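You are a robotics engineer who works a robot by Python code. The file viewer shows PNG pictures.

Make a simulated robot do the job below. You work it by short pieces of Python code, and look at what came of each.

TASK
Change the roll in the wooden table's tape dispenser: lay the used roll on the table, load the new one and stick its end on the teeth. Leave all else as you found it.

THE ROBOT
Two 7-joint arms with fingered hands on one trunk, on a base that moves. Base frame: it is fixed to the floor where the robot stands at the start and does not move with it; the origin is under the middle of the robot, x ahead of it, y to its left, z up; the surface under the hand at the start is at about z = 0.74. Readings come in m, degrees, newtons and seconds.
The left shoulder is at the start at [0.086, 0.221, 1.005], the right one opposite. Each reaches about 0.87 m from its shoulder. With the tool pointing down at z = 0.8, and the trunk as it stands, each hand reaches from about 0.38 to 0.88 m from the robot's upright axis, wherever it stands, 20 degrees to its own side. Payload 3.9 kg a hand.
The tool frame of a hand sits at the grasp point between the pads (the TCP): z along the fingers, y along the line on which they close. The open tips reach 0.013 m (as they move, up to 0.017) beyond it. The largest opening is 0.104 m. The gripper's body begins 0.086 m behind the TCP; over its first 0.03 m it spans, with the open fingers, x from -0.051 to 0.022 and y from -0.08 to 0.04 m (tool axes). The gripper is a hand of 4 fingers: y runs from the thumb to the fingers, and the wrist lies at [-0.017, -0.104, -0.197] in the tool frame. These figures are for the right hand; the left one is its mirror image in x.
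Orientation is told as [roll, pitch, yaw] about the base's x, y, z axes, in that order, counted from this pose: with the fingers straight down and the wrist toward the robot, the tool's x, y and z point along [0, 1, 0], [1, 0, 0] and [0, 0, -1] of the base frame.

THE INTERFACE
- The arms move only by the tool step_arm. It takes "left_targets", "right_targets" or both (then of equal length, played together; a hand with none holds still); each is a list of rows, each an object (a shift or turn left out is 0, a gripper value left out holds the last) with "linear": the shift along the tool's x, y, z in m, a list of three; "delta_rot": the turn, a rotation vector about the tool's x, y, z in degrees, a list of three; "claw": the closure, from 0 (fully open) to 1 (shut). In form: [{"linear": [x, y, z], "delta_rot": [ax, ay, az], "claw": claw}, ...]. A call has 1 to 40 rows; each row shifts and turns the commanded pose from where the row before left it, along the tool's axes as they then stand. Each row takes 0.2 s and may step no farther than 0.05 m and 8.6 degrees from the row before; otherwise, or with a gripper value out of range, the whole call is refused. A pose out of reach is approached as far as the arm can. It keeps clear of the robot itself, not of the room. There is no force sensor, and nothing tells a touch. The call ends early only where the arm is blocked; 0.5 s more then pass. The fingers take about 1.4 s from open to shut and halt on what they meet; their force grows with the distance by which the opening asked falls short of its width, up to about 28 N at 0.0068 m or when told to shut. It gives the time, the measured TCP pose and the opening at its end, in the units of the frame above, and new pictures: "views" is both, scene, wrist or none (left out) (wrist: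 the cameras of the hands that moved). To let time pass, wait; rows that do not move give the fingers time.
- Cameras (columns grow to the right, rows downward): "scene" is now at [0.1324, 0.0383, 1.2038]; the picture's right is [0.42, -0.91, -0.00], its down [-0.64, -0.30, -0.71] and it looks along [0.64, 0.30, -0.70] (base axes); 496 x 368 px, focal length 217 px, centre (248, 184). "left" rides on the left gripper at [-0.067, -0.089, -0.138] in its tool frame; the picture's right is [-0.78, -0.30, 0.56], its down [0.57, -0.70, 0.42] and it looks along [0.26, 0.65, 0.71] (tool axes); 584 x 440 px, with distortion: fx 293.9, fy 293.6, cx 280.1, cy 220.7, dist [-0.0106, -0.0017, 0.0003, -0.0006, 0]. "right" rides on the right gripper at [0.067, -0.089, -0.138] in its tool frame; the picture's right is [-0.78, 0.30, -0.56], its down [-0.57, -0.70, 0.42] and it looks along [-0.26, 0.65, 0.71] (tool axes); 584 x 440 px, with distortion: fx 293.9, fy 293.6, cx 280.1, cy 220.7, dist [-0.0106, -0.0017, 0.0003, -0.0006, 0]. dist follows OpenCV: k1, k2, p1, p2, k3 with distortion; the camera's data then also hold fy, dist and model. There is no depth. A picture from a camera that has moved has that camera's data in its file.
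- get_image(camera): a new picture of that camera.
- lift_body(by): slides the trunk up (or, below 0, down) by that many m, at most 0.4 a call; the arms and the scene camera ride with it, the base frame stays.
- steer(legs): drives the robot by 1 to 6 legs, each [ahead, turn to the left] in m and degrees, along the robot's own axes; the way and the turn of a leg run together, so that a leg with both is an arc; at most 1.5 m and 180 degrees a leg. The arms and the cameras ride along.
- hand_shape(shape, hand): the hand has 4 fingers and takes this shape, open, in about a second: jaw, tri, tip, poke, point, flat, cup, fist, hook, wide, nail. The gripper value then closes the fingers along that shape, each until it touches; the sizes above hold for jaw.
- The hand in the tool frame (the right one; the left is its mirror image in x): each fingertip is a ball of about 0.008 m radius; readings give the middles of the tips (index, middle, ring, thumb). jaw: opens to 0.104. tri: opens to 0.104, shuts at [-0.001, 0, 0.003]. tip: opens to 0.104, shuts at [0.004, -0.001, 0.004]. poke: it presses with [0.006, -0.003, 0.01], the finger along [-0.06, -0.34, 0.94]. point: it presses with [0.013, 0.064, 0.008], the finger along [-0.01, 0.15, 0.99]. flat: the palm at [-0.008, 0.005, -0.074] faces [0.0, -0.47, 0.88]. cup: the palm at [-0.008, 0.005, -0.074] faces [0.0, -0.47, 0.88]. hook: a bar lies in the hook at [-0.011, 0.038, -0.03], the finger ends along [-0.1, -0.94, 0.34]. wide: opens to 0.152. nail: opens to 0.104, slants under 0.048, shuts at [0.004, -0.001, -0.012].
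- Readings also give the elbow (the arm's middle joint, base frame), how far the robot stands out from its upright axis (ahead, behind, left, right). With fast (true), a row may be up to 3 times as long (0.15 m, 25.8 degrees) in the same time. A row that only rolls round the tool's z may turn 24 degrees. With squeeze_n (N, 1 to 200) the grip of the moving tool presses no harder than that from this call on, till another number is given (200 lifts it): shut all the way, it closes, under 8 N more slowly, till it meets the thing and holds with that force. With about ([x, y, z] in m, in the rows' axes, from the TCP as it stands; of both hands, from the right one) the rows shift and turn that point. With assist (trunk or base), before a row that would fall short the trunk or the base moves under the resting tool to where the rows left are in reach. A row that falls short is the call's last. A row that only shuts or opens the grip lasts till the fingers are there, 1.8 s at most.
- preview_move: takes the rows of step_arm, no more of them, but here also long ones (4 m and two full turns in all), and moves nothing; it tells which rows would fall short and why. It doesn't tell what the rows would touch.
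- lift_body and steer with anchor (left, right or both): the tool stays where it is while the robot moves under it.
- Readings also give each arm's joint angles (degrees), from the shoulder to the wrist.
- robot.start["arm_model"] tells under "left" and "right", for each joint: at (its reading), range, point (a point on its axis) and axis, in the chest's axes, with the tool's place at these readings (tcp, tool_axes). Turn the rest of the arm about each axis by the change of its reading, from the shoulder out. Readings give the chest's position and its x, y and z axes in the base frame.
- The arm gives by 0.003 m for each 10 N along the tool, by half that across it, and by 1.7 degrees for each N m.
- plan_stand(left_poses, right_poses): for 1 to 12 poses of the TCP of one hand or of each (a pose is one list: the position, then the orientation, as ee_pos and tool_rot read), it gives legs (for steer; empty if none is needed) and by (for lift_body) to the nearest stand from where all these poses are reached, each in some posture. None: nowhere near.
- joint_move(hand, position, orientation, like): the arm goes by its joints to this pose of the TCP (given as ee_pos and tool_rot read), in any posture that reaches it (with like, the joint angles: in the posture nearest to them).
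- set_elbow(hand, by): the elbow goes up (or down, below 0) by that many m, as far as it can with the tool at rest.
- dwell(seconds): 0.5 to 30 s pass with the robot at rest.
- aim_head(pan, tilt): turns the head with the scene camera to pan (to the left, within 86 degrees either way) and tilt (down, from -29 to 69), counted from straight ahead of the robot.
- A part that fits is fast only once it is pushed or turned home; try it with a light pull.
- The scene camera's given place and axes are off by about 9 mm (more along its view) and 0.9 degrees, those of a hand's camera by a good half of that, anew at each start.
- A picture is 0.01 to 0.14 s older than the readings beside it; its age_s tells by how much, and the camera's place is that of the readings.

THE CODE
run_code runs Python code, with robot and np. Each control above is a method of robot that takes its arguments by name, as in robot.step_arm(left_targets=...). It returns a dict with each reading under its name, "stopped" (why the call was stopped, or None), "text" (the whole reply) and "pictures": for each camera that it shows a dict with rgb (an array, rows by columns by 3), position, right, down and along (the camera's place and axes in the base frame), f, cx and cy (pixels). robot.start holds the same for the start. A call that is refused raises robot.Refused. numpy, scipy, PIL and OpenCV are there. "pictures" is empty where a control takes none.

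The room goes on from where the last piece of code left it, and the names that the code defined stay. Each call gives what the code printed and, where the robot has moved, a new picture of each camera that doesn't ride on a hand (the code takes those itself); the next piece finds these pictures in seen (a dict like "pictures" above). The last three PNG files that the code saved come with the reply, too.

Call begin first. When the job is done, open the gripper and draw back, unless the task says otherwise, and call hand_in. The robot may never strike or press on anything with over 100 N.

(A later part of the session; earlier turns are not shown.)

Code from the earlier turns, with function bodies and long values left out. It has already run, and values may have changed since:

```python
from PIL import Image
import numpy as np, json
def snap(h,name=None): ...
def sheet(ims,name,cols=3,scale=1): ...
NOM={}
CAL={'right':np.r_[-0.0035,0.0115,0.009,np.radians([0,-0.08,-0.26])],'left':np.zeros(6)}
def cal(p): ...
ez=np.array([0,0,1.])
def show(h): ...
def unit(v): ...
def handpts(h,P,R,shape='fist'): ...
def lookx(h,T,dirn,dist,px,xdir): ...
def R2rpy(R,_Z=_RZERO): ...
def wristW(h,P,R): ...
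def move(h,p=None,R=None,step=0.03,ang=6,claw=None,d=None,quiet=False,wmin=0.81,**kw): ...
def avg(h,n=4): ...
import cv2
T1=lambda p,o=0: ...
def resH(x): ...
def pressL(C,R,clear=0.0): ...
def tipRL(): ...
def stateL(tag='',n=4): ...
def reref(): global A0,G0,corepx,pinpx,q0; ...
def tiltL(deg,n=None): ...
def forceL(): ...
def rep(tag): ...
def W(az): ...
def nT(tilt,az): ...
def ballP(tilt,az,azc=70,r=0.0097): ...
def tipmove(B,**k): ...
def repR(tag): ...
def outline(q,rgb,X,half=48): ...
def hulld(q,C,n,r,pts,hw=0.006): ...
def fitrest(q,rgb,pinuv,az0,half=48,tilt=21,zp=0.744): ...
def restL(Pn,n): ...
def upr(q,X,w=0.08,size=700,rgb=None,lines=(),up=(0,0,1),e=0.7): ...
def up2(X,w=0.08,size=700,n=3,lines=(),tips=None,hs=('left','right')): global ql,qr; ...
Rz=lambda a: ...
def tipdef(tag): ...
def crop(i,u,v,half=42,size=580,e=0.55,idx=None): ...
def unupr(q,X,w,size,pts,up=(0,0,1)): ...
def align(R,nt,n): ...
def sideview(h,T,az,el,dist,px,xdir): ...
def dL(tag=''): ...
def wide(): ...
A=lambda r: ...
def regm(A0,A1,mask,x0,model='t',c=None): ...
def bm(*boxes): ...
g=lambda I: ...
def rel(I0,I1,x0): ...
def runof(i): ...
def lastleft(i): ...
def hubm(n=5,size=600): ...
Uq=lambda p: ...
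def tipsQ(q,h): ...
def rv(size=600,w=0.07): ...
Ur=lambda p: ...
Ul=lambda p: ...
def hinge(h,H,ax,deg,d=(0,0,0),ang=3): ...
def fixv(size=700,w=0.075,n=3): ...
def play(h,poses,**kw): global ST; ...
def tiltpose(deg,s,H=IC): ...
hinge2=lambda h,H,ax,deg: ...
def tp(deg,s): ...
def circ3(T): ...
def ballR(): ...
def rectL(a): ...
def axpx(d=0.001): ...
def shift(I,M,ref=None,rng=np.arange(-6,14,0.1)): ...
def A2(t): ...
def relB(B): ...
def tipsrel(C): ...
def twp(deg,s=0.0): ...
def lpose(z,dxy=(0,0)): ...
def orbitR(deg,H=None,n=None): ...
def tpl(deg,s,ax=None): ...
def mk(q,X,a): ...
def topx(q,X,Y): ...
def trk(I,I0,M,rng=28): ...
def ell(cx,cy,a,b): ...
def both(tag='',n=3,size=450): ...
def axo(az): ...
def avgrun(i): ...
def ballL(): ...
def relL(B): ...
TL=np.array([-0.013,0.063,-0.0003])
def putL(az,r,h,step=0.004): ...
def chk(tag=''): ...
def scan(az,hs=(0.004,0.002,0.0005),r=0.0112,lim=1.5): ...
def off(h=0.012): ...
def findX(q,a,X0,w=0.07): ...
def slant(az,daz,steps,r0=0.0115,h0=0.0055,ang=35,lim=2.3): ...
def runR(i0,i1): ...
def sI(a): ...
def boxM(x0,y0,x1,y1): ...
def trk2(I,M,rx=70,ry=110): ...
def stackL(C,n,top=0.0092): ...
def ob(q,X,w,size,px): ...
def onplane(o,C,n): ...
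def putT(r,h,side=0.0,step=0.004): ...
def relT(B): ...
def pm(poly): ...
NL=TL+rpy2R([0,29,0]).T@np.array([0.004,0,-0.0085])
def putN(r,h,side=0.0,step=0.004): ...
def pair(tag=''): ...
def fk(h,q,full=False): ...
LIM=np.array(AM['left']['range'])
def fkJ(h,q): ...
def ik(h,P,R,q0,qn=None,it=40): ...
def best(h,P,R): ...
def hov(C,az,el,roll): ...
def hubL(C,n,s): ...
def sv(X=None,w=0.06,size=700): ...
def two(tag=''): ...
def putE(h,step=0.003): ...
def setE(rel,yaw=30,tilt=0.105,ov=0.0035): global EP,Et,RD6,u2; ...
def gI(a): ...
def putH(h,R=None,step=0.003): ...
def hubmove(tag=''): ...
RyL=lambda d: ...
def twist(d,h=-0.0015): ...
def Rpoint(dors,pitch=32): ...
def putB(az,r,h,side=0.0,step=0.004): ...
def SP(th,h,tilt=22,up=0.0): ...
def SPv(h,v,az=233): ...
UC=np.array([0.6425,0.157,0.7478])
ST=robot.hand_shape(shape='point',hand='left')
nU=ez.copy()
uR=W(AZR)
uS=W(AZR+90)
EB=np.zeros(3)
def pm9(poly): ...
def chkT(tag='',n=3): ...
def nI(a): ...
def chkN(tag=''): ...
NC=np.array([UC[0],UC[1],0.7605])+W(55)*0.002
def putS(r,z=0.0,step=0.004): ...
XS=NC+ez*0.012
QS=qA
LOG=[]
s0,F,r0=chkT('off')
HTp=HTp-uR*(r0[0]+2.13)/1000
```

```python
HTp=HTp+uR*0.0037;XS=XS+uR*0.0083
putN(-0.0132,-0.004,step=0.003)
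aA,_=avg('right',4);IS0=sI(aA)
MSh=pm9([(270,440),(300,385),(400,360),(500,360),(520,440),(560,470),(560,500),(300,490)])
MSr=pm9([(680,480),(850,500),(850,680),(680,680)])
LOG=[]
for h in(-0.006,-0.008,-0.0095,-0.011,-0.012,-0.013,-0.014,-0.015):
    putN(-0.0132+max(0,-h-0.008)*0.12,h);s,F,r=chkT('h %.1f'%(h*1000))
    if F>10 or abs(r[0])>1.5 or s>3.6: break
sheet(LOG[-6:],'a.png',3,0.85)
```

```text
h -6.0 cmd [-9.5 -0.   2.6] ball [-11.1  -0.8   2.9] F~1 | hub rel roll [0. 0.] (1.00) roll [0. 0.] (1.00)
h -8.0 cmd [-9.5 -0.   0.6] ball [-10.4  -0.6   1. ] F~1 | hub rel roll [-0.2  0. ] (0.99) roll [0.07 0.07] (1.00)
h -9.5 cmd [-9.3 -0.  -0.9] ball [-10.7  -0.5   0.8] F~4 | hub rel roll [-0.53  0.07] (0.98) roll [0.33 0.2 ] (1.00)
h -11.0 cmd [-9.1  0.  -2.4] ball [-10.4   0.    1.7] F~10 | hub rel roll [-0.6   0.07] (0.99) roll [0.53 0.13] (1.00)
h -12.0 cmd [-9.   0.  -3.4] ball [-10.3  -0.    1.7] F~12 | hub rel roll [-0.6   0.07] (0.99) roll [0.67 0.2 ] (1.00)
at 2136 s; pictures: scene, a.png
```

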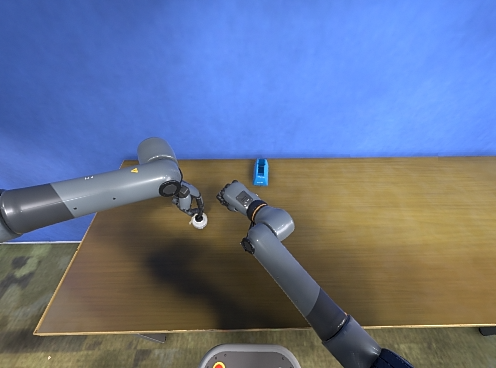

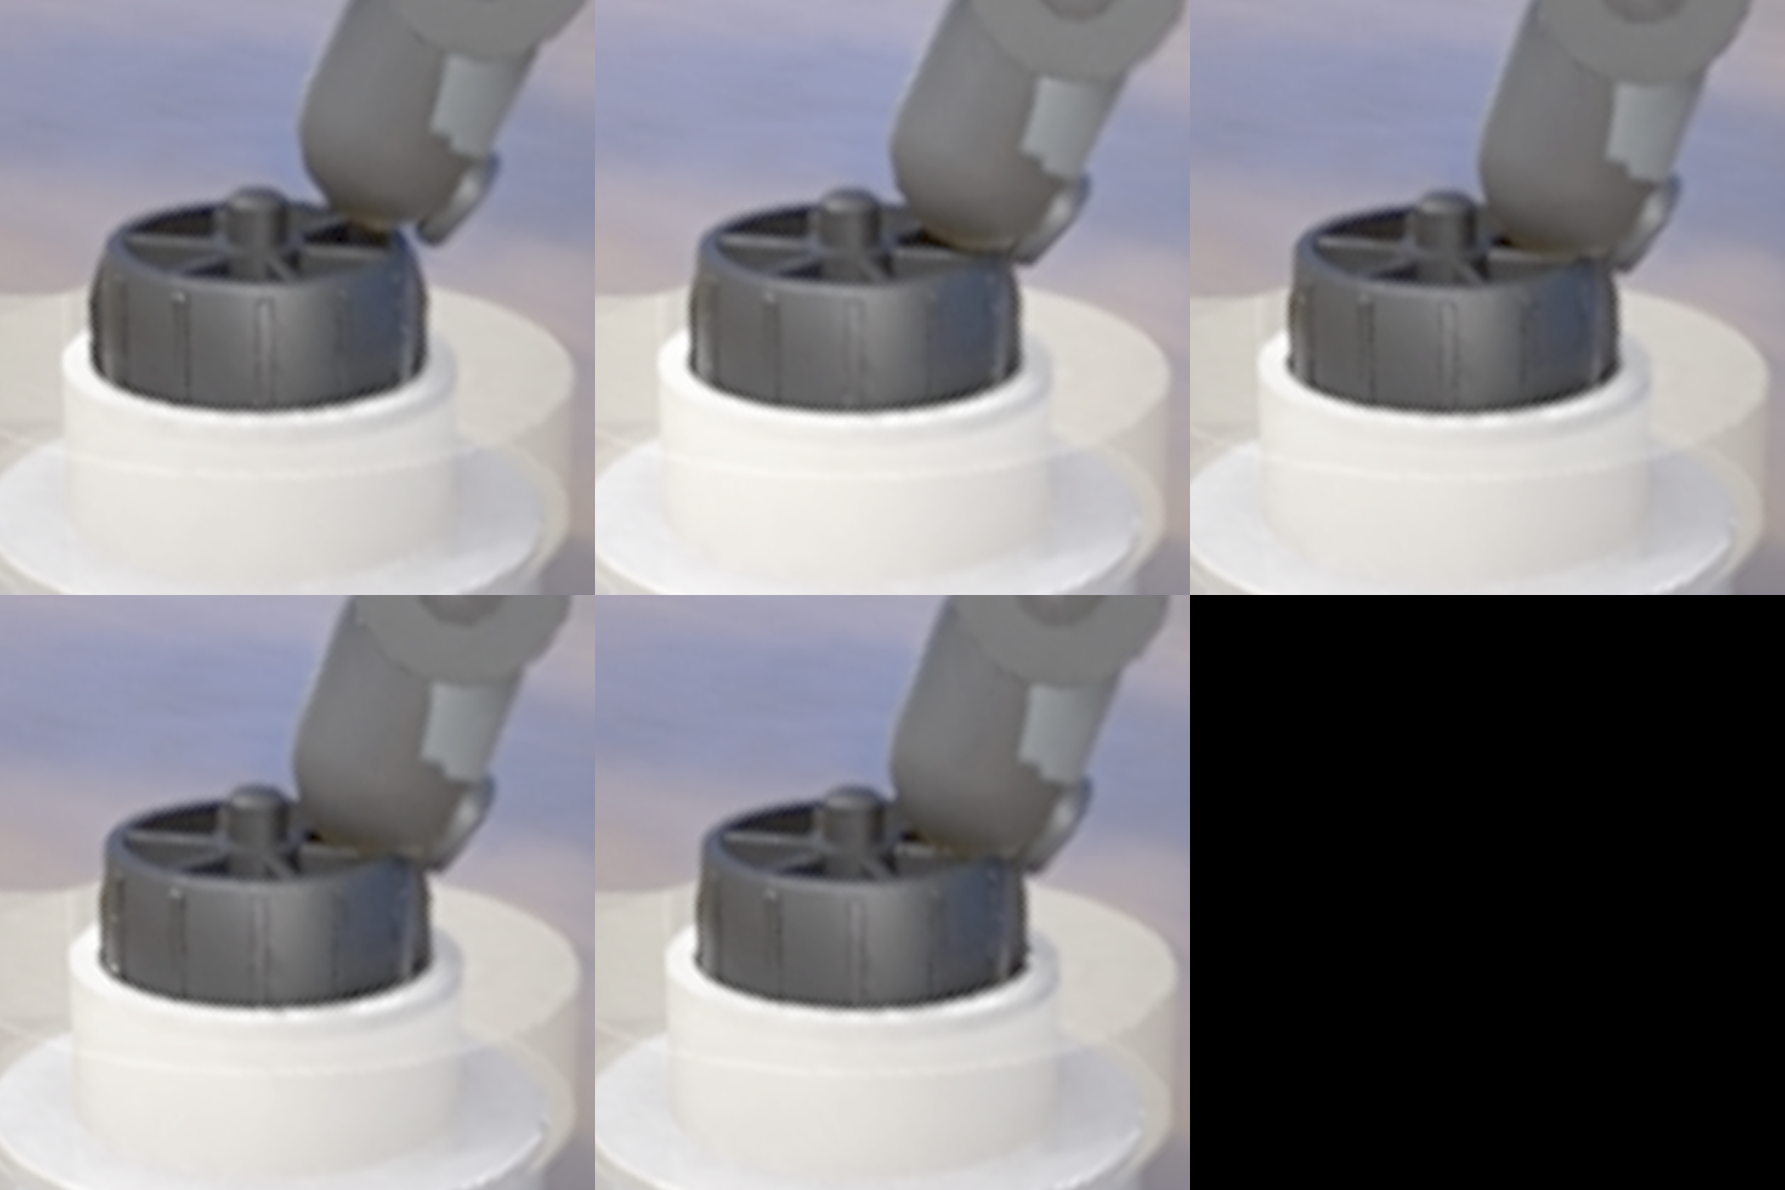

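```python
import time, inspect
print('HTp',HTp,'uR',uR,'uS',uS,'nU',nU,'EB',EB,'NL',NL,'TL',TL,'NC',NC,'UC',UC)
a,q=avg('right',4)
im1=upr(q,NC+ez*0.005,0.09,900,a,e=0.55)
a2,q2=avg('left',4)
im2=upr(q2,NC+ez*0.005,0.09,900,a2,e=0.55)
sheet([im1,im2],'v.png',2)
show('left');show('right')
```

```text
HTp [0.6356 0.1617 0.7786] uR [-0.829   0.5592  0.    ] uS [-0.5592 -0.829   0.    ] nU [0. 0. 1.] EB [0. 0. 0.] NL [-0.013   0.0706  0.0052] TL [-0.013   0.063  -0.0003] NC [0.6436 0.1586 0.7605] UC [0.6425 0.157  0.7478]
left pos [0.6066 0.1976 0.8111] rpy [  0.2  30.3 -33.8] gap 0.0 err mm [ 1.1 -0.1  3.7] deg 0.73 q [49.1, 67.2, -63.8, 117.7, 70.0, -74.4, 27.1] elbow [0.3772, 0.4487, 1.0958] chest z 1.1486 
right pos [0.7049 0.0803 0.792 ] rpy [-16.9 -42.2  55.5] gap 0.0 err mm [-0.3 -0.6  1.6] deg 0.19 q [5.0, 6.0, -37.5, 96.9, 16.2, -16.4, -21.0] elbow [0.2477, -0.2325, 0.8658] chest z 1.1486
at 2136 s; pictures: v.png
```

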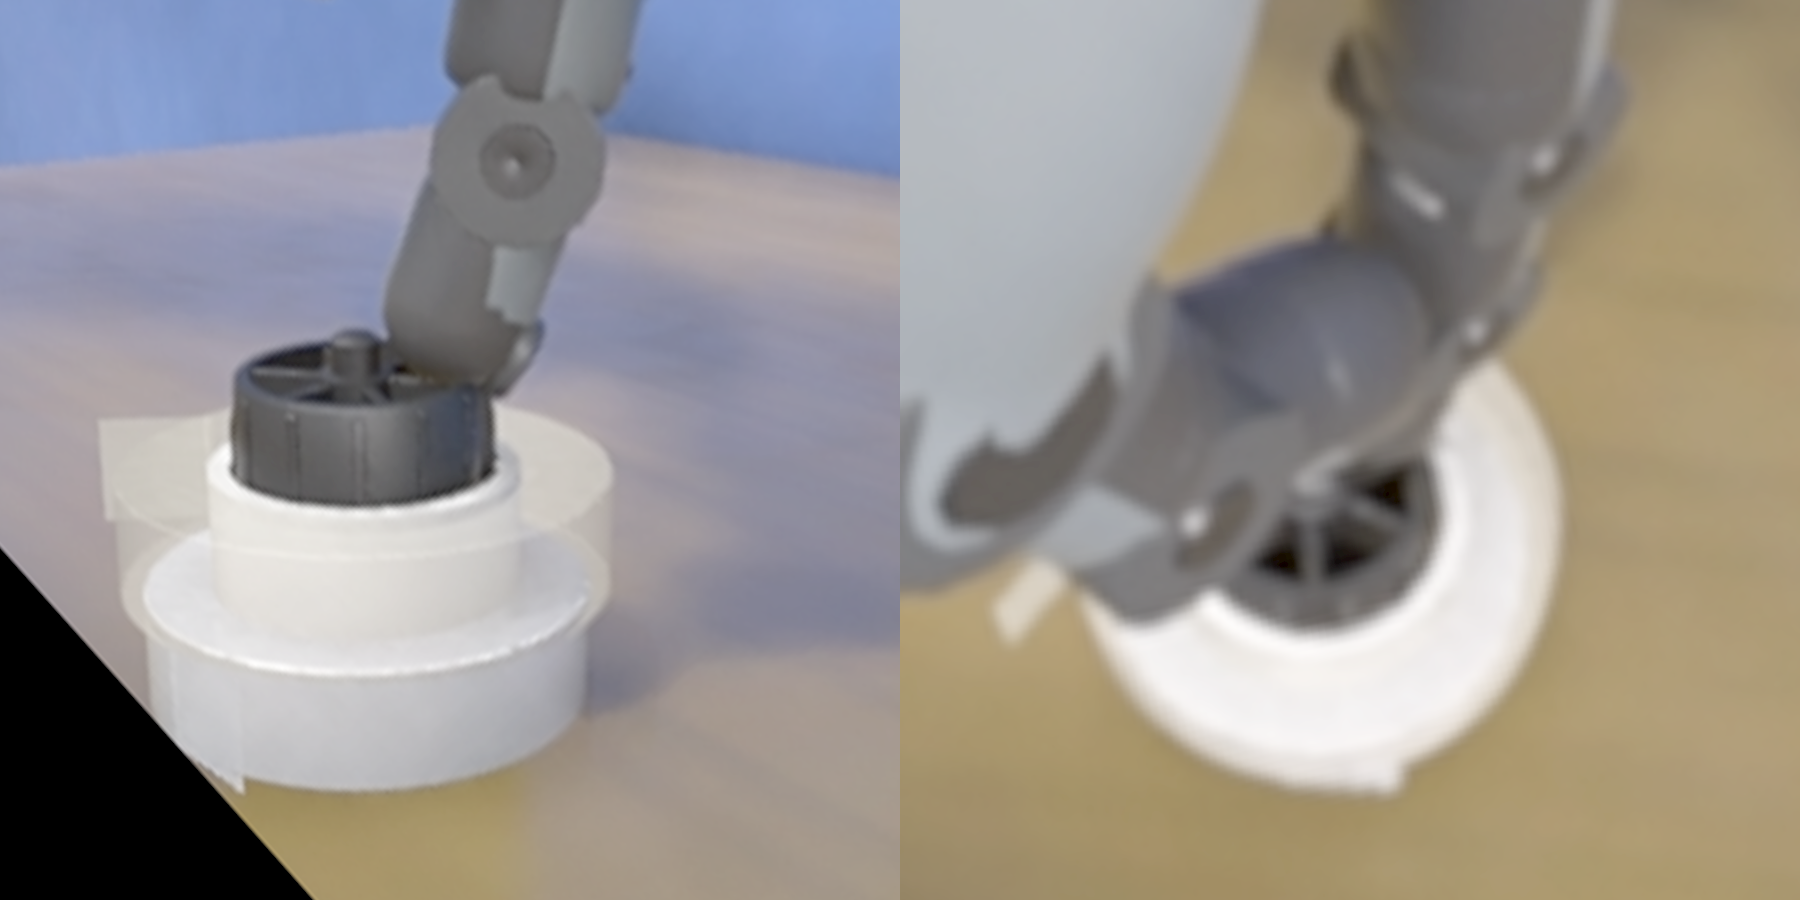

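```python
LOG=[]
chkT('now')
for r,h in [(-0.0120,-0.0135),(-0.0113,-0.015),(-0.0106,-0.0165)]:
    putN(r,h); d,F,rr=chkT('%.1f %.1f'%(r*1000,h*1000))
    if F>26: break
sheet(LOG,'v.png',4,0.7)
```

```text
now cmd [-9.   0.  -3.4] ball [-10.3  -0.    1.7] F~12 | hub rel roll [-0.6   0.07] (0.99) roll [0.67 0.2 ] (1.00)
-12.0 -13.5 cmd [-8.3 -0.  -4.9] ball [-11.8  -0.2   1.1] F~14 | hub rel roll [-0.53  0.  ] (0.99) roll [0.8  0.53] (1.00)
-11.3 -15.0 cmd [-7.6 -0.  -6.4] ball [-11.8   0.    0.8] F~17 | hub rel roll [-0.53  0.07] (0.99) roll [0.6  0.27] (1.00)
-10.6 -16.5 cmd [-6.9 -0.  -7.9] ball [-12.1  -0.1   1.1] F~21 | hub rel roll [-0.53  0.  ] (0.99) roll [0.67 0.47] (1.00)
at 2137 s; pictures: scene, v.png
```

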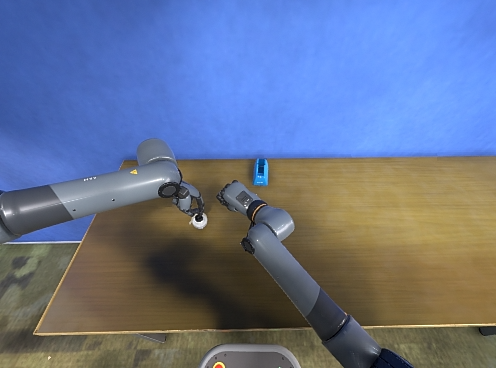

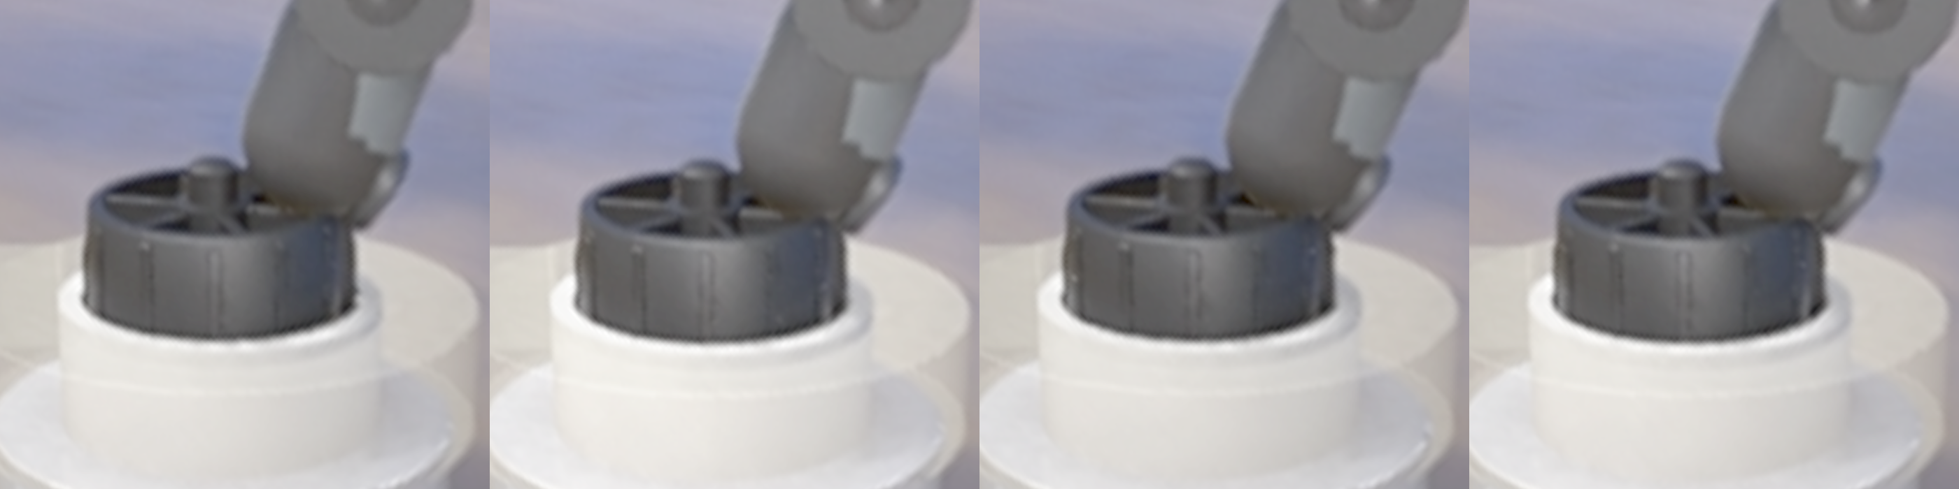

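```python
LOG=[]
for r,h,s in [(-0.0095,-0.0145,0),(-0.0095,-0.0145,0.003),(-0.0095,-0.0145,-0.003),(-0.0095,-0.0145,0)]:
    putN(r,h,s); d,F,rr=chkT('%.1f %.1f %.1f'%(r*1000,h*1000,s*1000))
sheet(LOG,'v.png',4,0.7)
```

```text
-9.5 -14.5 0.0 cmd [-5.8 -0.  -5.9] ball [-10.3   0.4   1.1] F~16 | hub rel roll [-0.53  0.07] (0.99) roll [0.67 0.33] (0.99)
-9.5 -14.5 3.0 cmd [-5.8  3.  -5.9] ball [-9.2  1.2  0.9] F~16 | hub rel roll [-0.73  0.07] (0.99) roll [0.8  0.47] (0.99)
-9.5 -14.5 -3.0 cmd [-5.8 -3.  -5.9] ball [-9.8  0.4  0.4] F~15 | hub rel roll [-0.4   0.13] (0.98) roll [0.47 0.27] (1.00)
-9.5 -14.5 0.0 cmd [-5.8 -0.  -5.9] ball [-9.1  1.   1. ] F~16 | hub rel roll [-0.67  0.07] (0.98) roll [0.8  0.27] (0.99)
at 2140 s; pictures: scene, v.png
```

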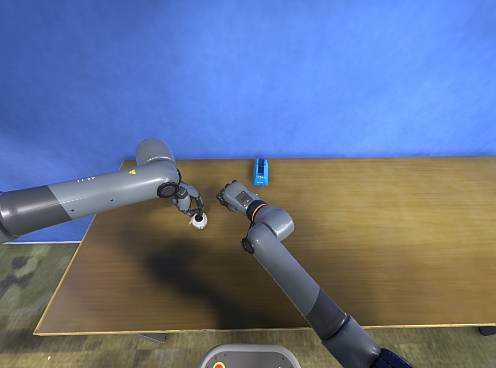

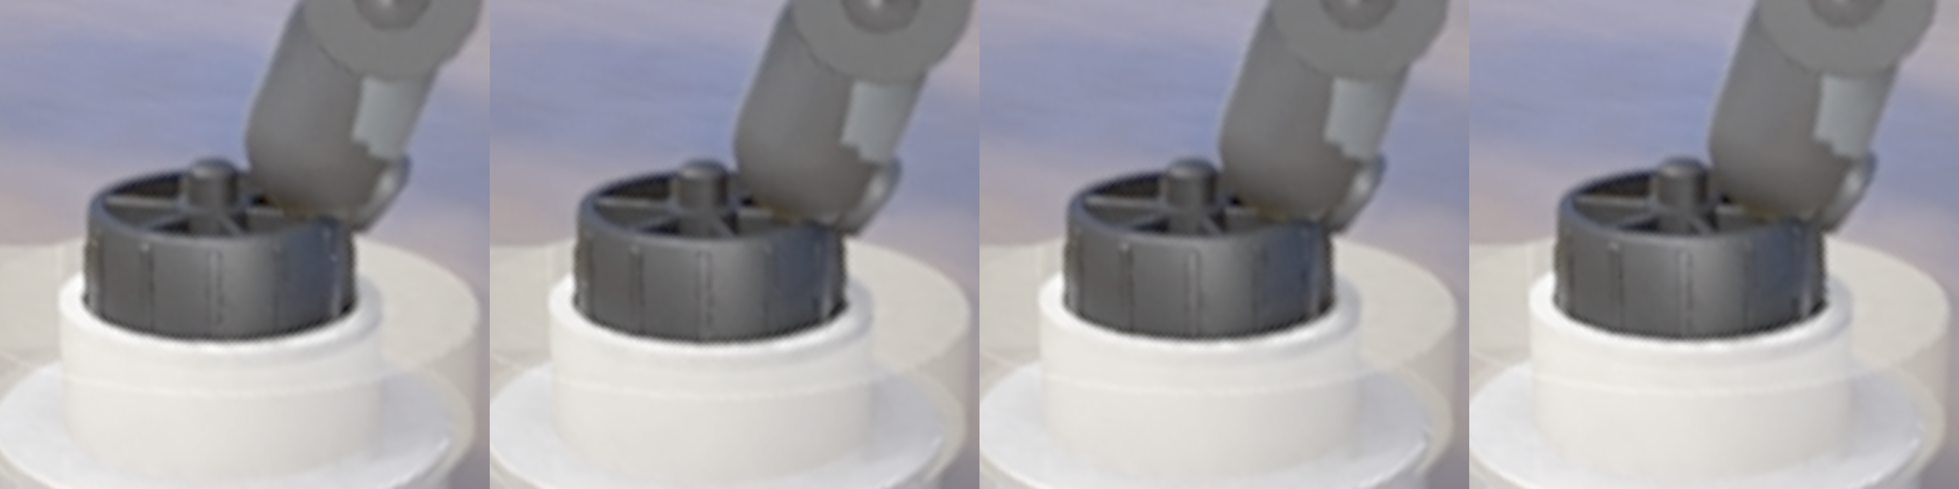

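```python
LOG=[]
for r,h in [(-0.0110,-0.012),(-0.0125,-0.009),(-0.0135,-0.006),(-0.0135,0.002)]:
    putN(r,h); d,F,rr=chkT('%.1f %.1f'%(r*1000,h*1000))
sheet(LOG,'v.png',4,0.7)
```

```text
-11.0 -12.0 cmd [-7.3 -0.  -3.4] ball [-9.2  0.6  1. ] F~10 | hub rel roll [-0.73  0.07] (0.99) roll [0.93 0.27] (1.00)
-12.5 -9.0 cmd [-8.8 -0.  -0.4] ball [-10.7   0.4   0.5] F~2 | hub rel roll [-0.73  0.07] (0.98) roll [0.8  0.13] (1.00)
-13.5 -6.0 cmd [-9.8 -0.   2.6] ball [-10.2   0.1   3.3] F~1 | hub rel roll [ 0.   -0.07] (0.99) roll [ 1.07 -0.2 ] (1.00)
-13.5 2.0 cmd [-9.8 -0.  10.6] ball [-10.3  -0.3  11.6] F~2 | hub rel roll [0. 0.] (0.99) roll [ 0.6  -0.13] (1.00)
at 2142 s; pictures: scene, v.png
```

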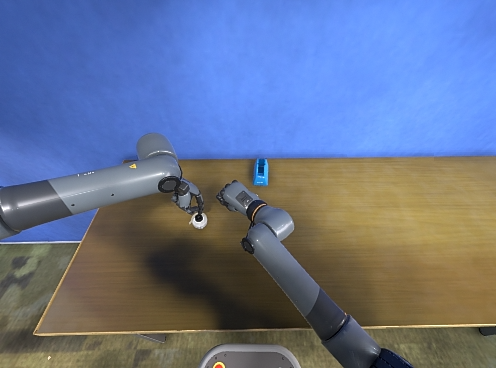

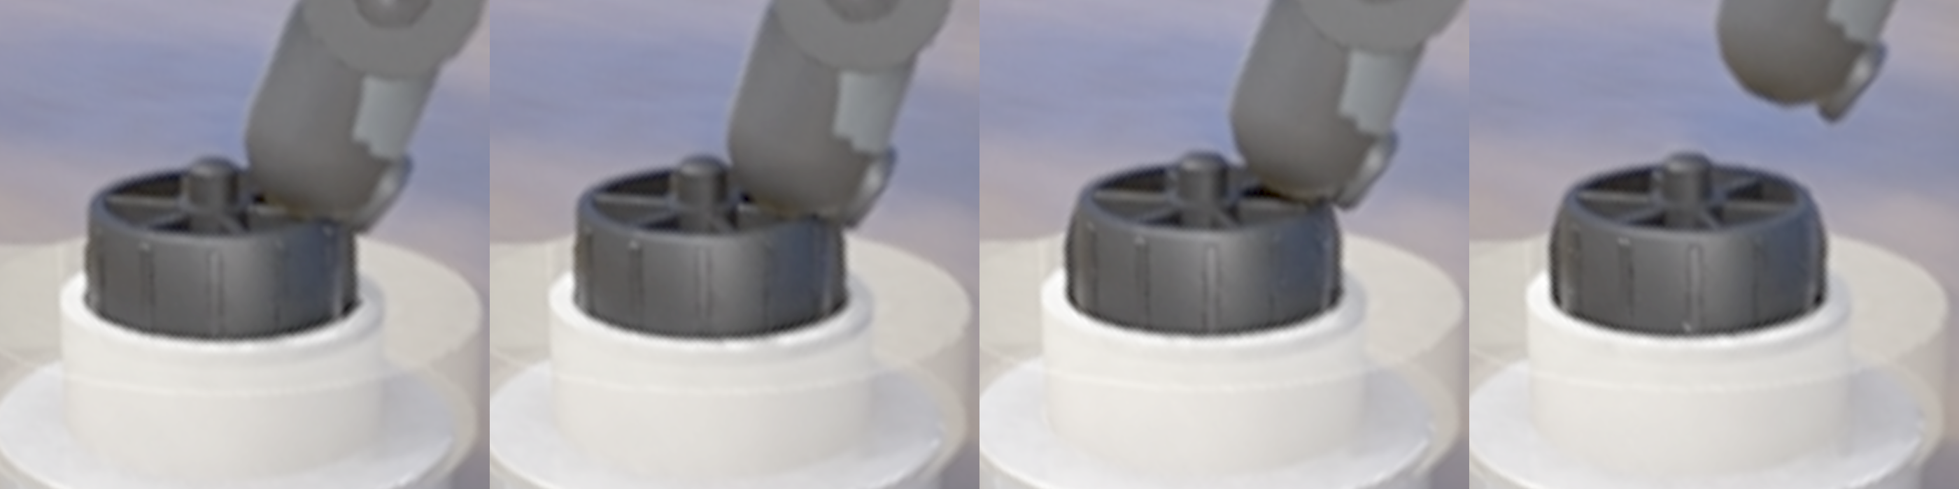

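```python
print(NOM, CAL)
print(cal(snap('left'))['position'], cal(snap('right'))['position'])
```

```text
{'right': (array([ 0.067, -0.089, -0.138]), array([[-0.7755, -0.573 , -0.265 ],
       [ 0.2965, -0.7012,  0.6483],
       [-0.5573,  0.4242,  0.7138]])), 'left': (array([-0.067, -0.089, -0.138]), array([[-0.7755,  0.573 ,  0.265 ],
       [-0.2965, -0.7012,  0.6483],
       [ 0.5573,  0.4242,  0.7138]]))} {'right': array([-0.0042,  0.0125,  0.0087, -0.002 , -0.0053, -0.003 ]), 'left': array([ 0.0003, -0.0019, -0.0015,  0.0002,  0.0014, -0.0009])}
[0.5643 0.1451 0.9887] [0.5527 0.0321 0.8177]
at 2142 s; pictures: none, as the robot has not moved
```

```python
move('left',d=[-0.02,0.03,0.08],quiet=True)
HC=np.array([0.636,0.162,0.770])
def boxd(h,P,R,X):
    s=1 if h=='right' else -1
    x=(np.atleast_2d(X)-P)@R; x[:,0]*=s
    lo=np.array([-0.051,-0.06,-0.129]);hi=np.array([0.029,0.045,-0.01])
    return np.linalg.norm(np.maximum(0,np.maximum(lo-x,x-hi)),axis=1).min()
def searchview(h,X,azs,els,dist,q0,pxs,rolls=range(0,360,15),stackpts=None,top=8):
    out=[]
    c,Rc=NOM[h];c=c+CAL[h][:3]
    for az in azs:
        for el in els:
            n=W(az)*np.cos(np.radians(el))+ez*np.sin(np.radians(el));u=unit(np.cross(n,ez));d=np.cross(n,u)
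            for px in pxs:
                for ro in rolls:
                    P,R=lookx(h,X,-n,dist,px,u*np.cos(np.radians(ro))+d*np.sin(np.radians(ro)))
                    if handpts(h,P,R)[:,2].min()<0.757 or wristW(h,P,R)[2]<0.815: continue
                    if stackpts is not None and boxd(h,P,R,stackpts)<0.015: continue
                    q,e,pts=ik(h,P,R,q0,qn=q0,it=25)
                    if e>0.003 or pts[3][2]<0.85: continue
                    out.append((min((q-LIM[:,0]).min(),(LIM[:,1]-q).min()),az,el,px,ro,P,R,q,pts[3]))
    return out
stk=np.array([HC+W(a)*r+ez*z for a in range(0,360,30) for r,z in [(0.033,-0.003),(0.025,-0.028),(0.012,0.01)]])
q0=ST['right_joints'] if 'right_joints' in ST else None
print([k for k in ST.keys()])
```

```text
['stopped', 'text', 'time_s', 'left_ee_pos', 'left_tool_rot', 'left_finger_gap', 'left_shape', 'left_fingertips', 'left_joint angles', 'left_elbow', 'right_ee_pos', 'right_tool_rot', 'right_finger_gap', 'right_shape', 'right_fingertips', 'right_joint angles', 'right_elbow', "left joints allow a turn about the tool's z of", 'trunk travel left (down, up)', 'robot x, y, heading', 'stands out', 'chest position', 'chest axes', 'head pan, tilt', 'pictures']
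at 2143 s; pictures: scene
```

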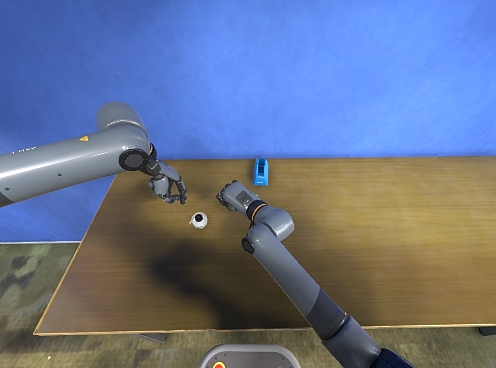

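```python
t=time.time()
res=searchview('right',HC,range(190,341,45),(25,45,62),0.08,ST['right_joint angles'],[(70,220),(70,340),(150,370)],rolls=range(0,360,20),stackpts=stk)
print(time.time()-t,len(res))
seen_={}
for r in sorted(res,key=lambda r:-r[0]):
    k=(r[1],r[2])
    if k in seen_: continue
    seen_[k]=r;print(r[1:5],'marg %.0f'%r[0],np.round(r[5],3),np.round(R2rpy(r[6])),np.round(r[7]),np.round(r[8],2))
```

```text
0.9170808792114258 47
(235, 25, (70, 340), 100) marg 42 [0.619 0.263 0.799] [-68.  12. 143.] [ 64.  19. -97.  80.   9.   7. -30.] [ 0.48 -0.24  1.03]
(235, 45, (70, 340), 60) marg 38 [0.68  0.256 0.795] [-42. -16. 118.] [  74.   15. -101.   73.   44.    9.  -11.] [ 0.49 -0.21  1.07]
(280, 25, (70, 220), 120) marg 33 [0.555 0.224 0.814] [-87.  30. 179.] [ 38.  10. -54.  60. -69.  70. -31.] [ 0.4  -0.22  0.93]
(280, 45, (70, 220), 100) marg 30 [0.579 0.252 0.799] [-62.  18. 178.] [ 53.   7. -65.  54. -67.  63.   1.] [ 0.45 -0.19  0.98]
(280, 62, (70, 220), 60) marg 21 [0.645 0.272 0.771] [-37.   3. 150.] [ 72.  -2. -91.  33. -38.  51.  35.] [ 0.47 -0.12  1.05]
(235, 62, (70, 220), 60) marg 12 [0.72  0.234 0.771] [-37.   3. 105.] [ 40. -11. -43.  64.  30. -49. -66.] [ 0.39 -0.12  0.94]
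(190, 45, (70, 340), 60) marg 9 [0.733 0.198 0.795] [-42. -16.  73.] [ 21. -14. -42.  71. -18. -31. -20.] [ 0.31 -0.13  0.9 ]
(190, 25, (70, 340), 100) marg 8 [0.696 0.245 0.799] [-68.  12.  98.] [ 20. -15. -50.  70. -21. -30. -57.] [ 0.3  -0.12  0.89]
(325, 45, (70, 220), 100) marg 8 [0.532 0.186 0.799] [ -62.   18. -137.] [ 63.  -7. -58.  22. -79. 107. -37.] [ 0.45 -0.11  1.02]
(190, 62, (70, 220), 60) marg 6 [0.746 0.153 0.771] [-37.   3.  60.] [ 32. -17. -40.  61. -20. -54. -13.] [ 0.35 -0.11  0.92]
at 2143 s; pictures: none, as the robot has not moved
```

```python
LOG=[]
putN(0.0095,0.02,step=0.02);putN(0.0095,-0.003)
chkT('above')
putN(0.0095,-0.0055);chkT('-5.5')
putN(0.0095,-0.0070);chkT('-7')
sheet(LOG,'v.png',4,0.7)
```

```text
above cmd [13.2  0.   5.6] ball [12.3  0.4  5.2] F~-1 | hub rel roll [-0.07 -0.13] (0.88) roll [ 0.73 -0.2 ] (0.99)
-5.5 cmd [13.2  0.   3.1] ball [12.6 -0.7  3. ] F~-0 | hub rel roll [ 0.13 -0.07] (0.87) roll [ 0.67 -0.2 ] (0.99)
-7 cmd [13.2  0.   1.6] ball [12.1 -0.3  2.7] F~3 | hub rel roll [-0.33  0.  ] (0.84) roll [1. 0.] (0.99)
at 2147 s; pictures: scene, v.png
```

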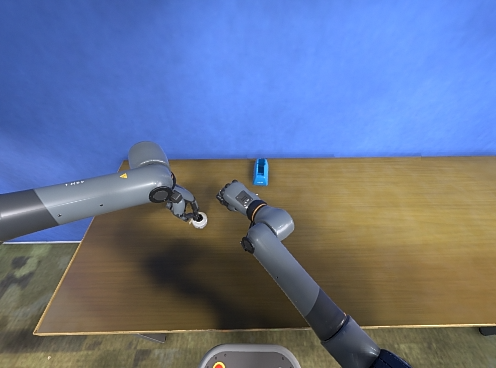

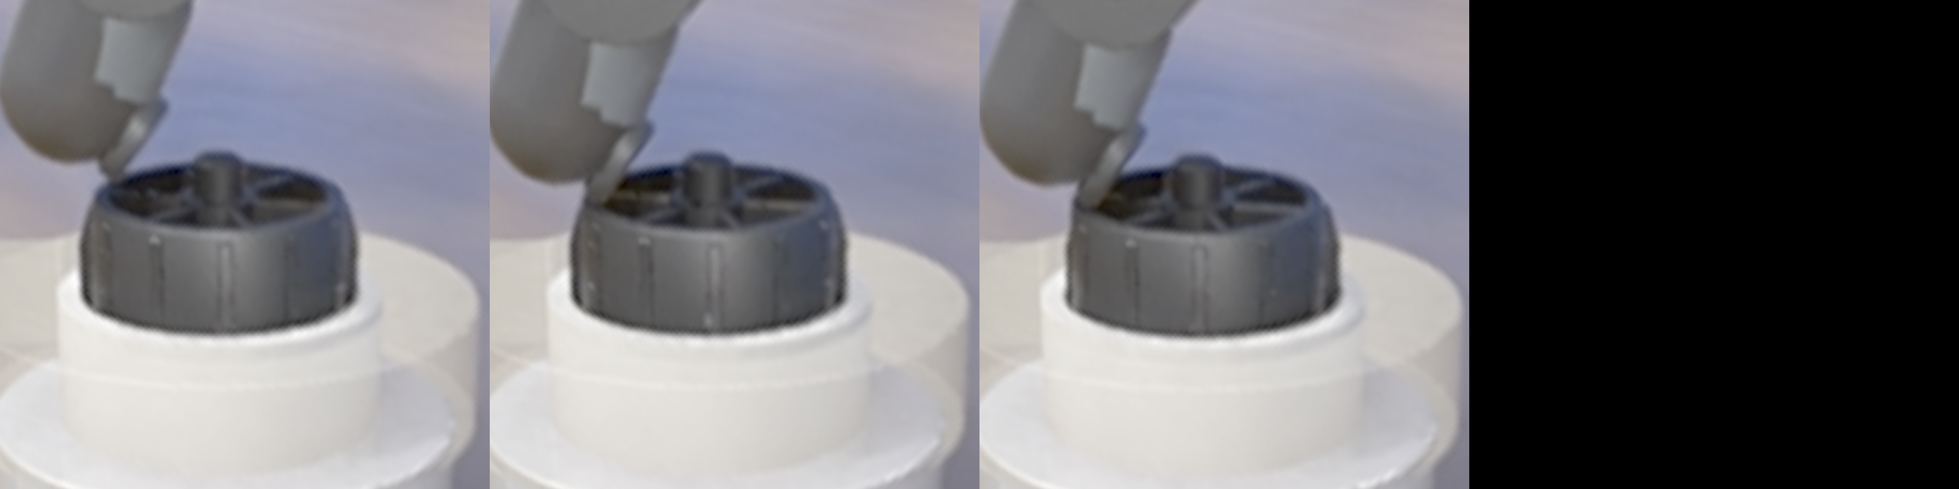

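```python
LOG=[]
for r,h in [(0.0098,-0.008),(0.0102,-0.009),(0.0106,-0.010),(0.0110,-0.0115)]:
    putN(r,h); d,F,rr=chkT('%.1f %.1f'%(r*1000,h*1000))
sheet(LOG,'v.png',4,0.7)
```

```text
9.8 -8.0 cmd [13.5 -0.   0.6] ball [12.3  0.4  2.7] F~5 | hub rel roll [-0.4  0. ] (0.85) roll [ 1.   -0.13] (0.99)
10.2 -9.0 cmd [13.9  0.  -0.4] ball [10.5  0.2  3.3] F~9 | hub rel roll [-0.4  0. ] (0.85) roll [1.13 0.07] (0.99)
10.6 -10.0 cmd [14.3  0.  -1.4] ball [11.7  0.1  3.6] F~12 | hub rel roll [-0.4  -0.07] (0.86) roll [1.27 0.13] (0.99)
11.0 -11.5 cmd [14.7  0.  -2.9] ball [12.   0.1  2.9] F~14 | hub rel roll [-0.47  0.  ] (0.85) roll [1.47 0.27] (0.99)
at 2149 s; pictures: scene, v.png
```

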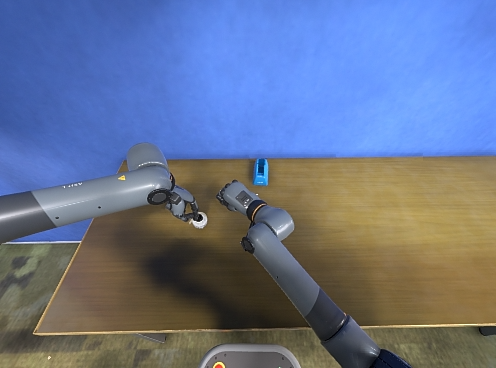

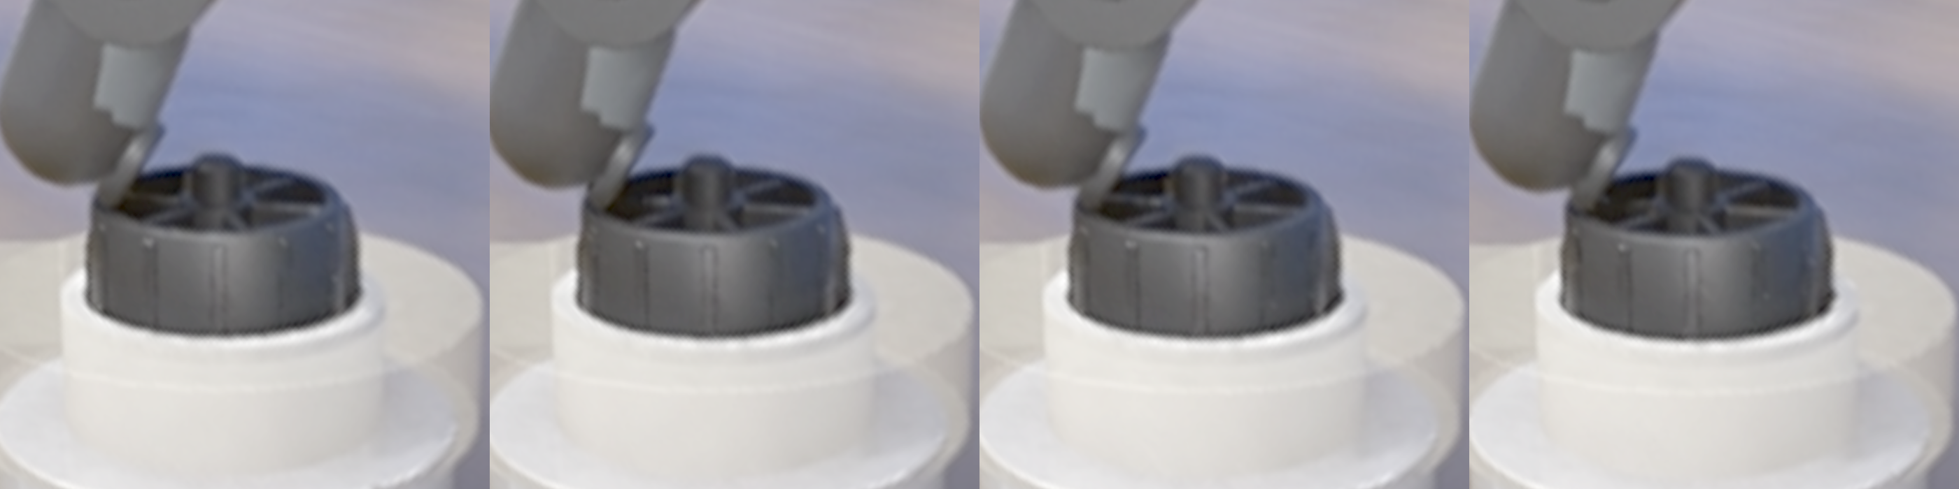

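```python
aL,_=avg('right',8);IL=sI(aL);UL=upr(QS,XS,0.06,900,aL,e=0.55)
for r,h in [(0.0104,-0.0095),(0.0098,-0.0075),(0.0095,-0.005),(0.0095,-0.003)]: putN(r,h)
aU,_=avg('right',8);IU=sI(aU);UU=upr(QS,XS,0.06,900,aU,e=0.55)
def patch(I0,I1,box,rx=30,ry=25):
    x0,y0,x1,y1=box
    res=cv2.matchTemplate(I1[y0-ry:y1+ry,x0-rx:x1+rx],I0[y0:y1,x0:x1],cv2.TM_CCOEFF_NORMED)
    j,i=np.unravel_index(res.argmax(),res.shape);return (i-rx,j-ry,round(float(res.max()),2))
Image.fromarray(np.hstack([UU[300:750,200:750],UL[300:750,200:750]])).resize((2000,818),Image.BICUBIC).save('v.png')
```

```text
at 2151 s; pictures: scene, v.png
```

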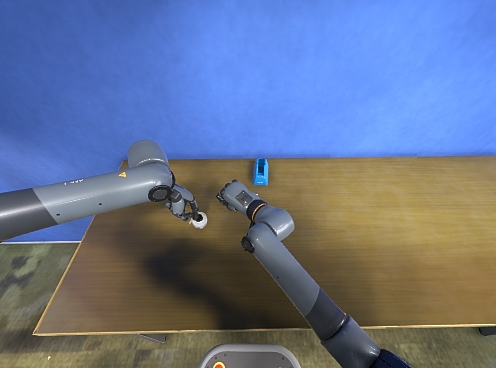

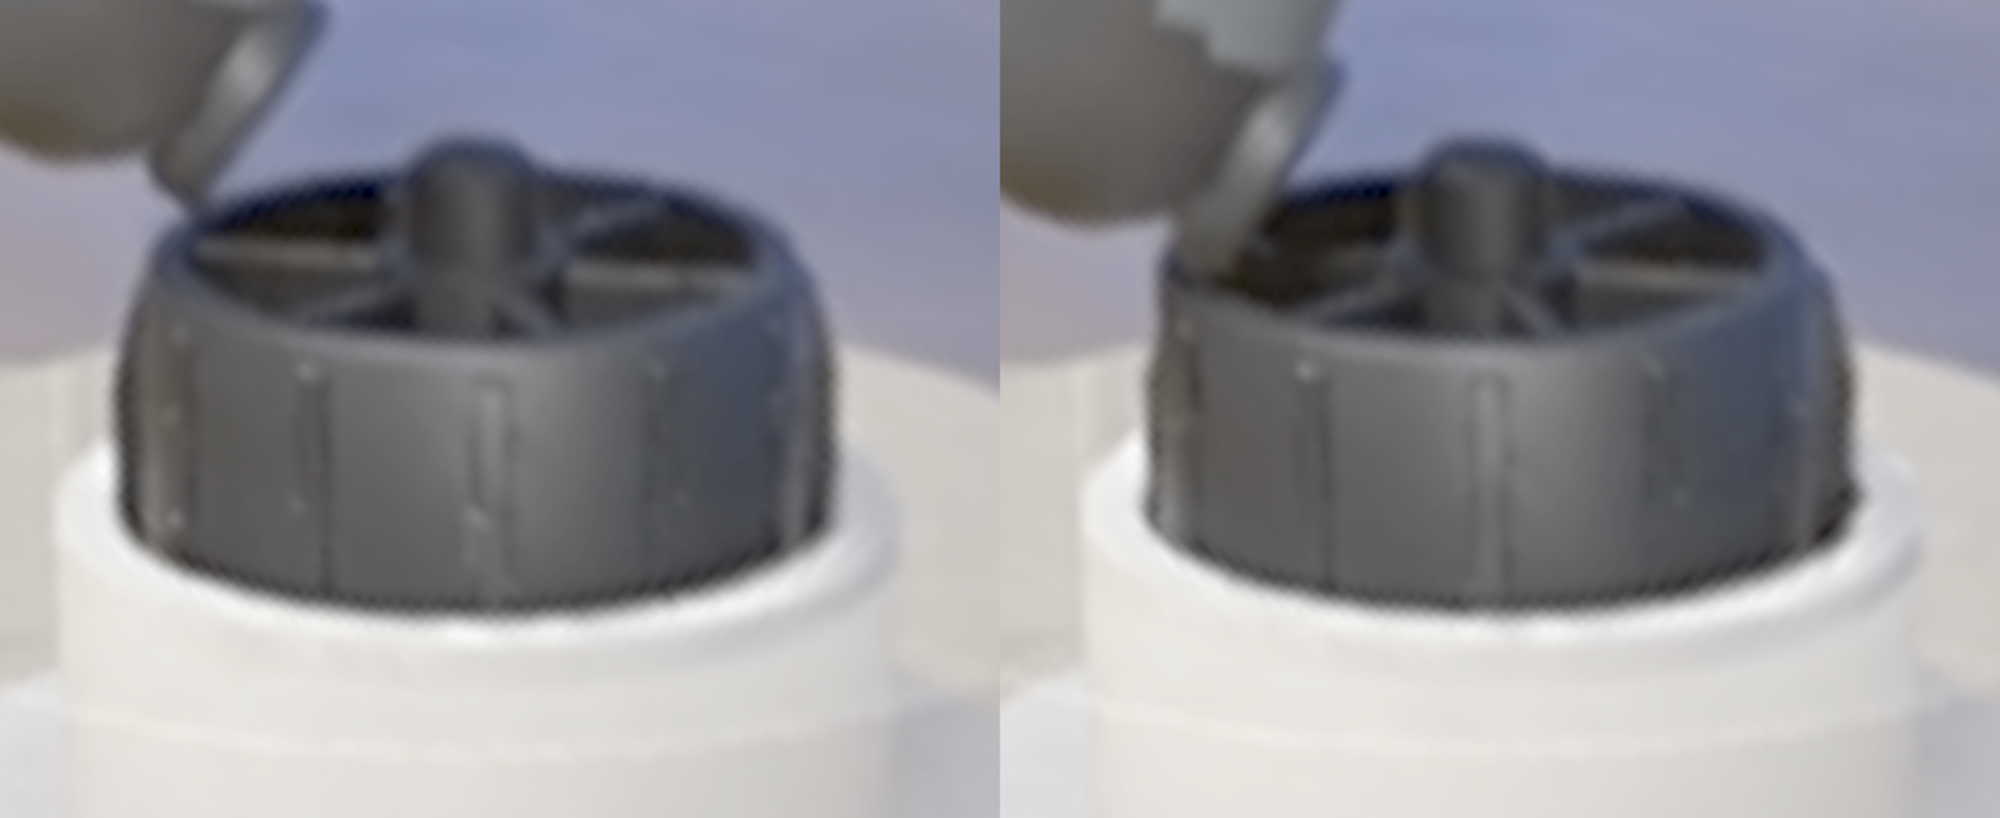

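```python
LOG=[]
putN(0.0095,0.003);putN(0.0205,0.003,step=0.01);putN(0.0205,-0.012)
chkT('above')
for r,h in [(0.0205,-0.015),(0.0205,-0.0162),(0.0208,-0.0175)]:
    putN(r,h); d,F,rr=chkT('%.1f %.1f'%(r*1000,h*1000))
sheet(LOG,'v.png',4,0.7)
```

```text
above cmd [24.2 -0.  -3.4] ball [23.7 -0.4 -3.2] F~0 | hub rel roll [-0.13 -0.07] (0.95) roll [0.73 0.27] (0.99)
20.5 -15.0 cmd [24.2 -0.  -6.4] ball [24.   0.3 -5.7] F~2 | hub rel roll [-0.6  0. ] (0.95) roll [0.8  0.27] (0.99)
20.5 -16.2 cmd [24.2 -0.  -7.6] ball [23.9  0.3 -6. ] F~4 | hub rel roll [-0.8  0. ] (0.96) roll [1.13 0.33] (0.99)
20.8 -17.5 cmd [24.5 -0.  -8.9] ball [23.5  0.4 -7. ] F~4 | hub rel roll [-0.93  0.27] (0.96) roll [1.27 0.  ] (0.99)
at 2156 s; pictures: scene, v.png
```

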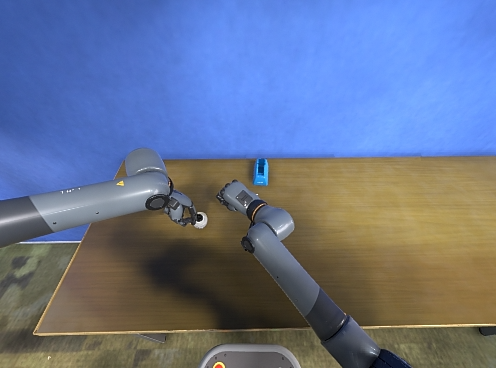

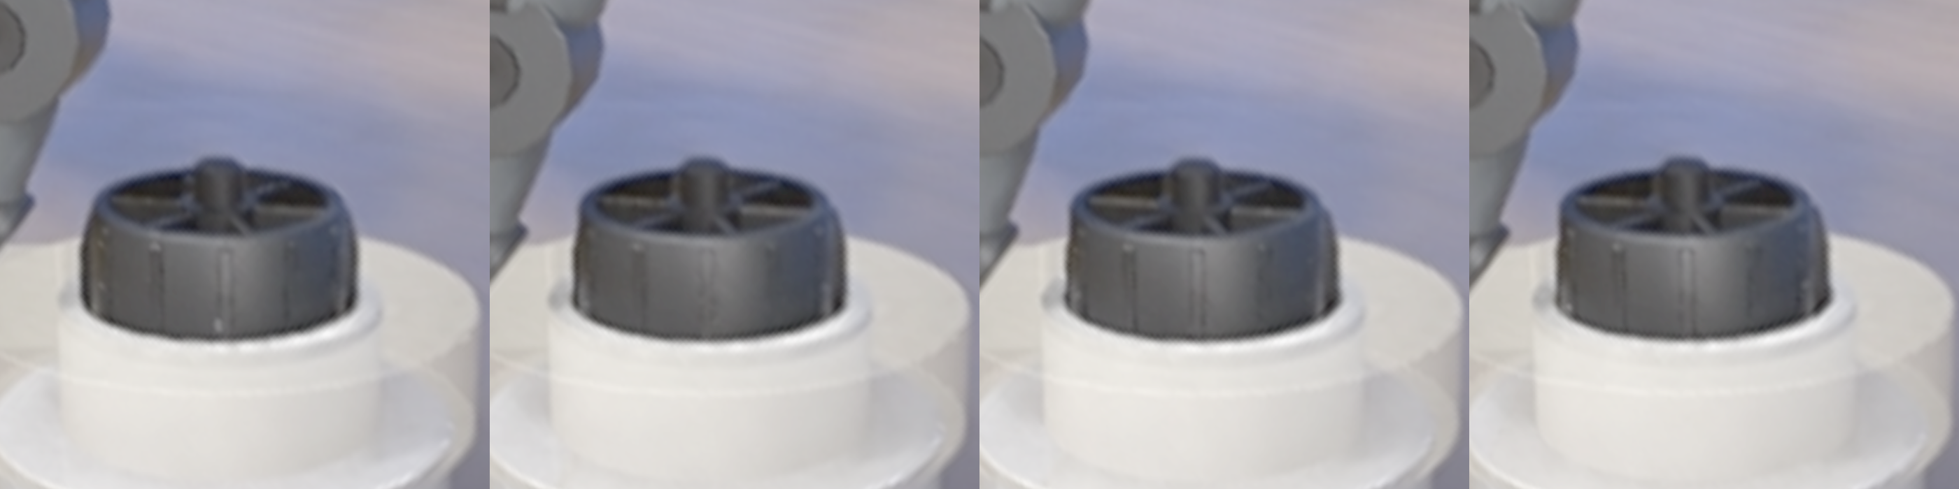

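```python
LOG=[]
putN(0.0205,-0.015);putN(0.0205,-0.012);chkT('off');putN(0.0205,0.002,step=0.01);putN(0.009,0.002,step=0.01);putN(0.009,-0.004)
chkT('above')
for k in range(12):
    h=-0.0048-0.0002*k
    putN(0.009,h); d,F,rr=chkT('%.1f'%(h*1000),n=2)
sheet(LOG[1::2],'v.png',4,0.7)
```

```text
off cmd [24.2 -0.  -3.4] ball [23.8 -0.2 -3.6] F~-0 | hub rel roll [-0.4 -0.2] (0.96) roll [1.47 0.53] (0.99)
above cmd [12.7 -0.   4.6] ball [12.3 -1.1  4.9] F~1 | hub rel roll [-0.27 -0.13] (0.93) roll [1.4  0.47] (0.99)
-4.8 cmd [12.7 -0.   3.8] ball [12.1 -1.3  4.7] F~2 | hub rel roll [-0.33 -0.13] (0.91) roll [1.47 0.47] (0.99)
-5.0 cmd [12.7 -0.   3.6] ball [12.3  0.1  3.2] F~-1 | hub rel roll [-0.33 -0.13] (0.91) roll [1.4 0.4] (0.99)
-5.2 cmd [12.7 -0.   3.4] ball [12.2 -0.   4. ] F~1 | hub rel roll [-0.33 -0.13] (0.91) roll [1.47 0.47] (0.99)
-5.4 cmd [12.7 -0.   3.2] ball [12.2 -0.   3.9] F~2 | hub rel roll [-0.67 -0.13] (0.89) roll [1.47 0.47] (0.99)
-5.6 cmd [12.7 -0.   3. ] ball [12.2 -0.   3.8] F~2 | hub rel roll [-0.73 -0.07] (0.89) roll [1.4  0.47] (0.99)
-5.8 cmd [12.7 -0.   2.8] ball [11.   0.   3.6] F~2 | hub rel roll [-0.73 -0.07] (0.87) roll [1.53 0.6 ] (0.99)
-6.0 cmd [12.7 -0.   2.6] ball [10.9  0.   3.7] F~2 | hub rel roll [-0.8  -0.07] (0.87) roll [1.33 0.47] (0.99)
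-6.2 cmd [12.7 -0.   2.4] ball [11.1  0.   3.5] F~2 | hub rel roll [-0.87  0.  ] (0.88) roll [1.53 0.47] (0.99)
-6.4 cmd [12.7 -0.   2.2] ball [11.1 -0.   3.5] F~3 | hub rel roll [-0.73 -0.07] (0.89) roll [1.8  0.67] (0.99)
-6.6 cmd [12.7 -0.   2. ] ball [11.5 -0.   3.2] F~3 | hub rel roll [-0.87  0.  ] (0.87) roll [1.8 0.6] (0.99)
-6.8 cmd [12.7 -0.   1.8] ball [11.5 -0.   3.1] F~3 | hub rel roll [-0.87 -0.07] (0.87) roll [1.8  0.67] (0.99)
-7.0 cmd [12.7 -0.   1.6] ball [11.7  0.2  2.4] F~2 | hub rel roll [-0.87 -0.07] (0.87) roll [1.8  0.67] (0.99)
at 2164 s; pictures: scene, v.png
```

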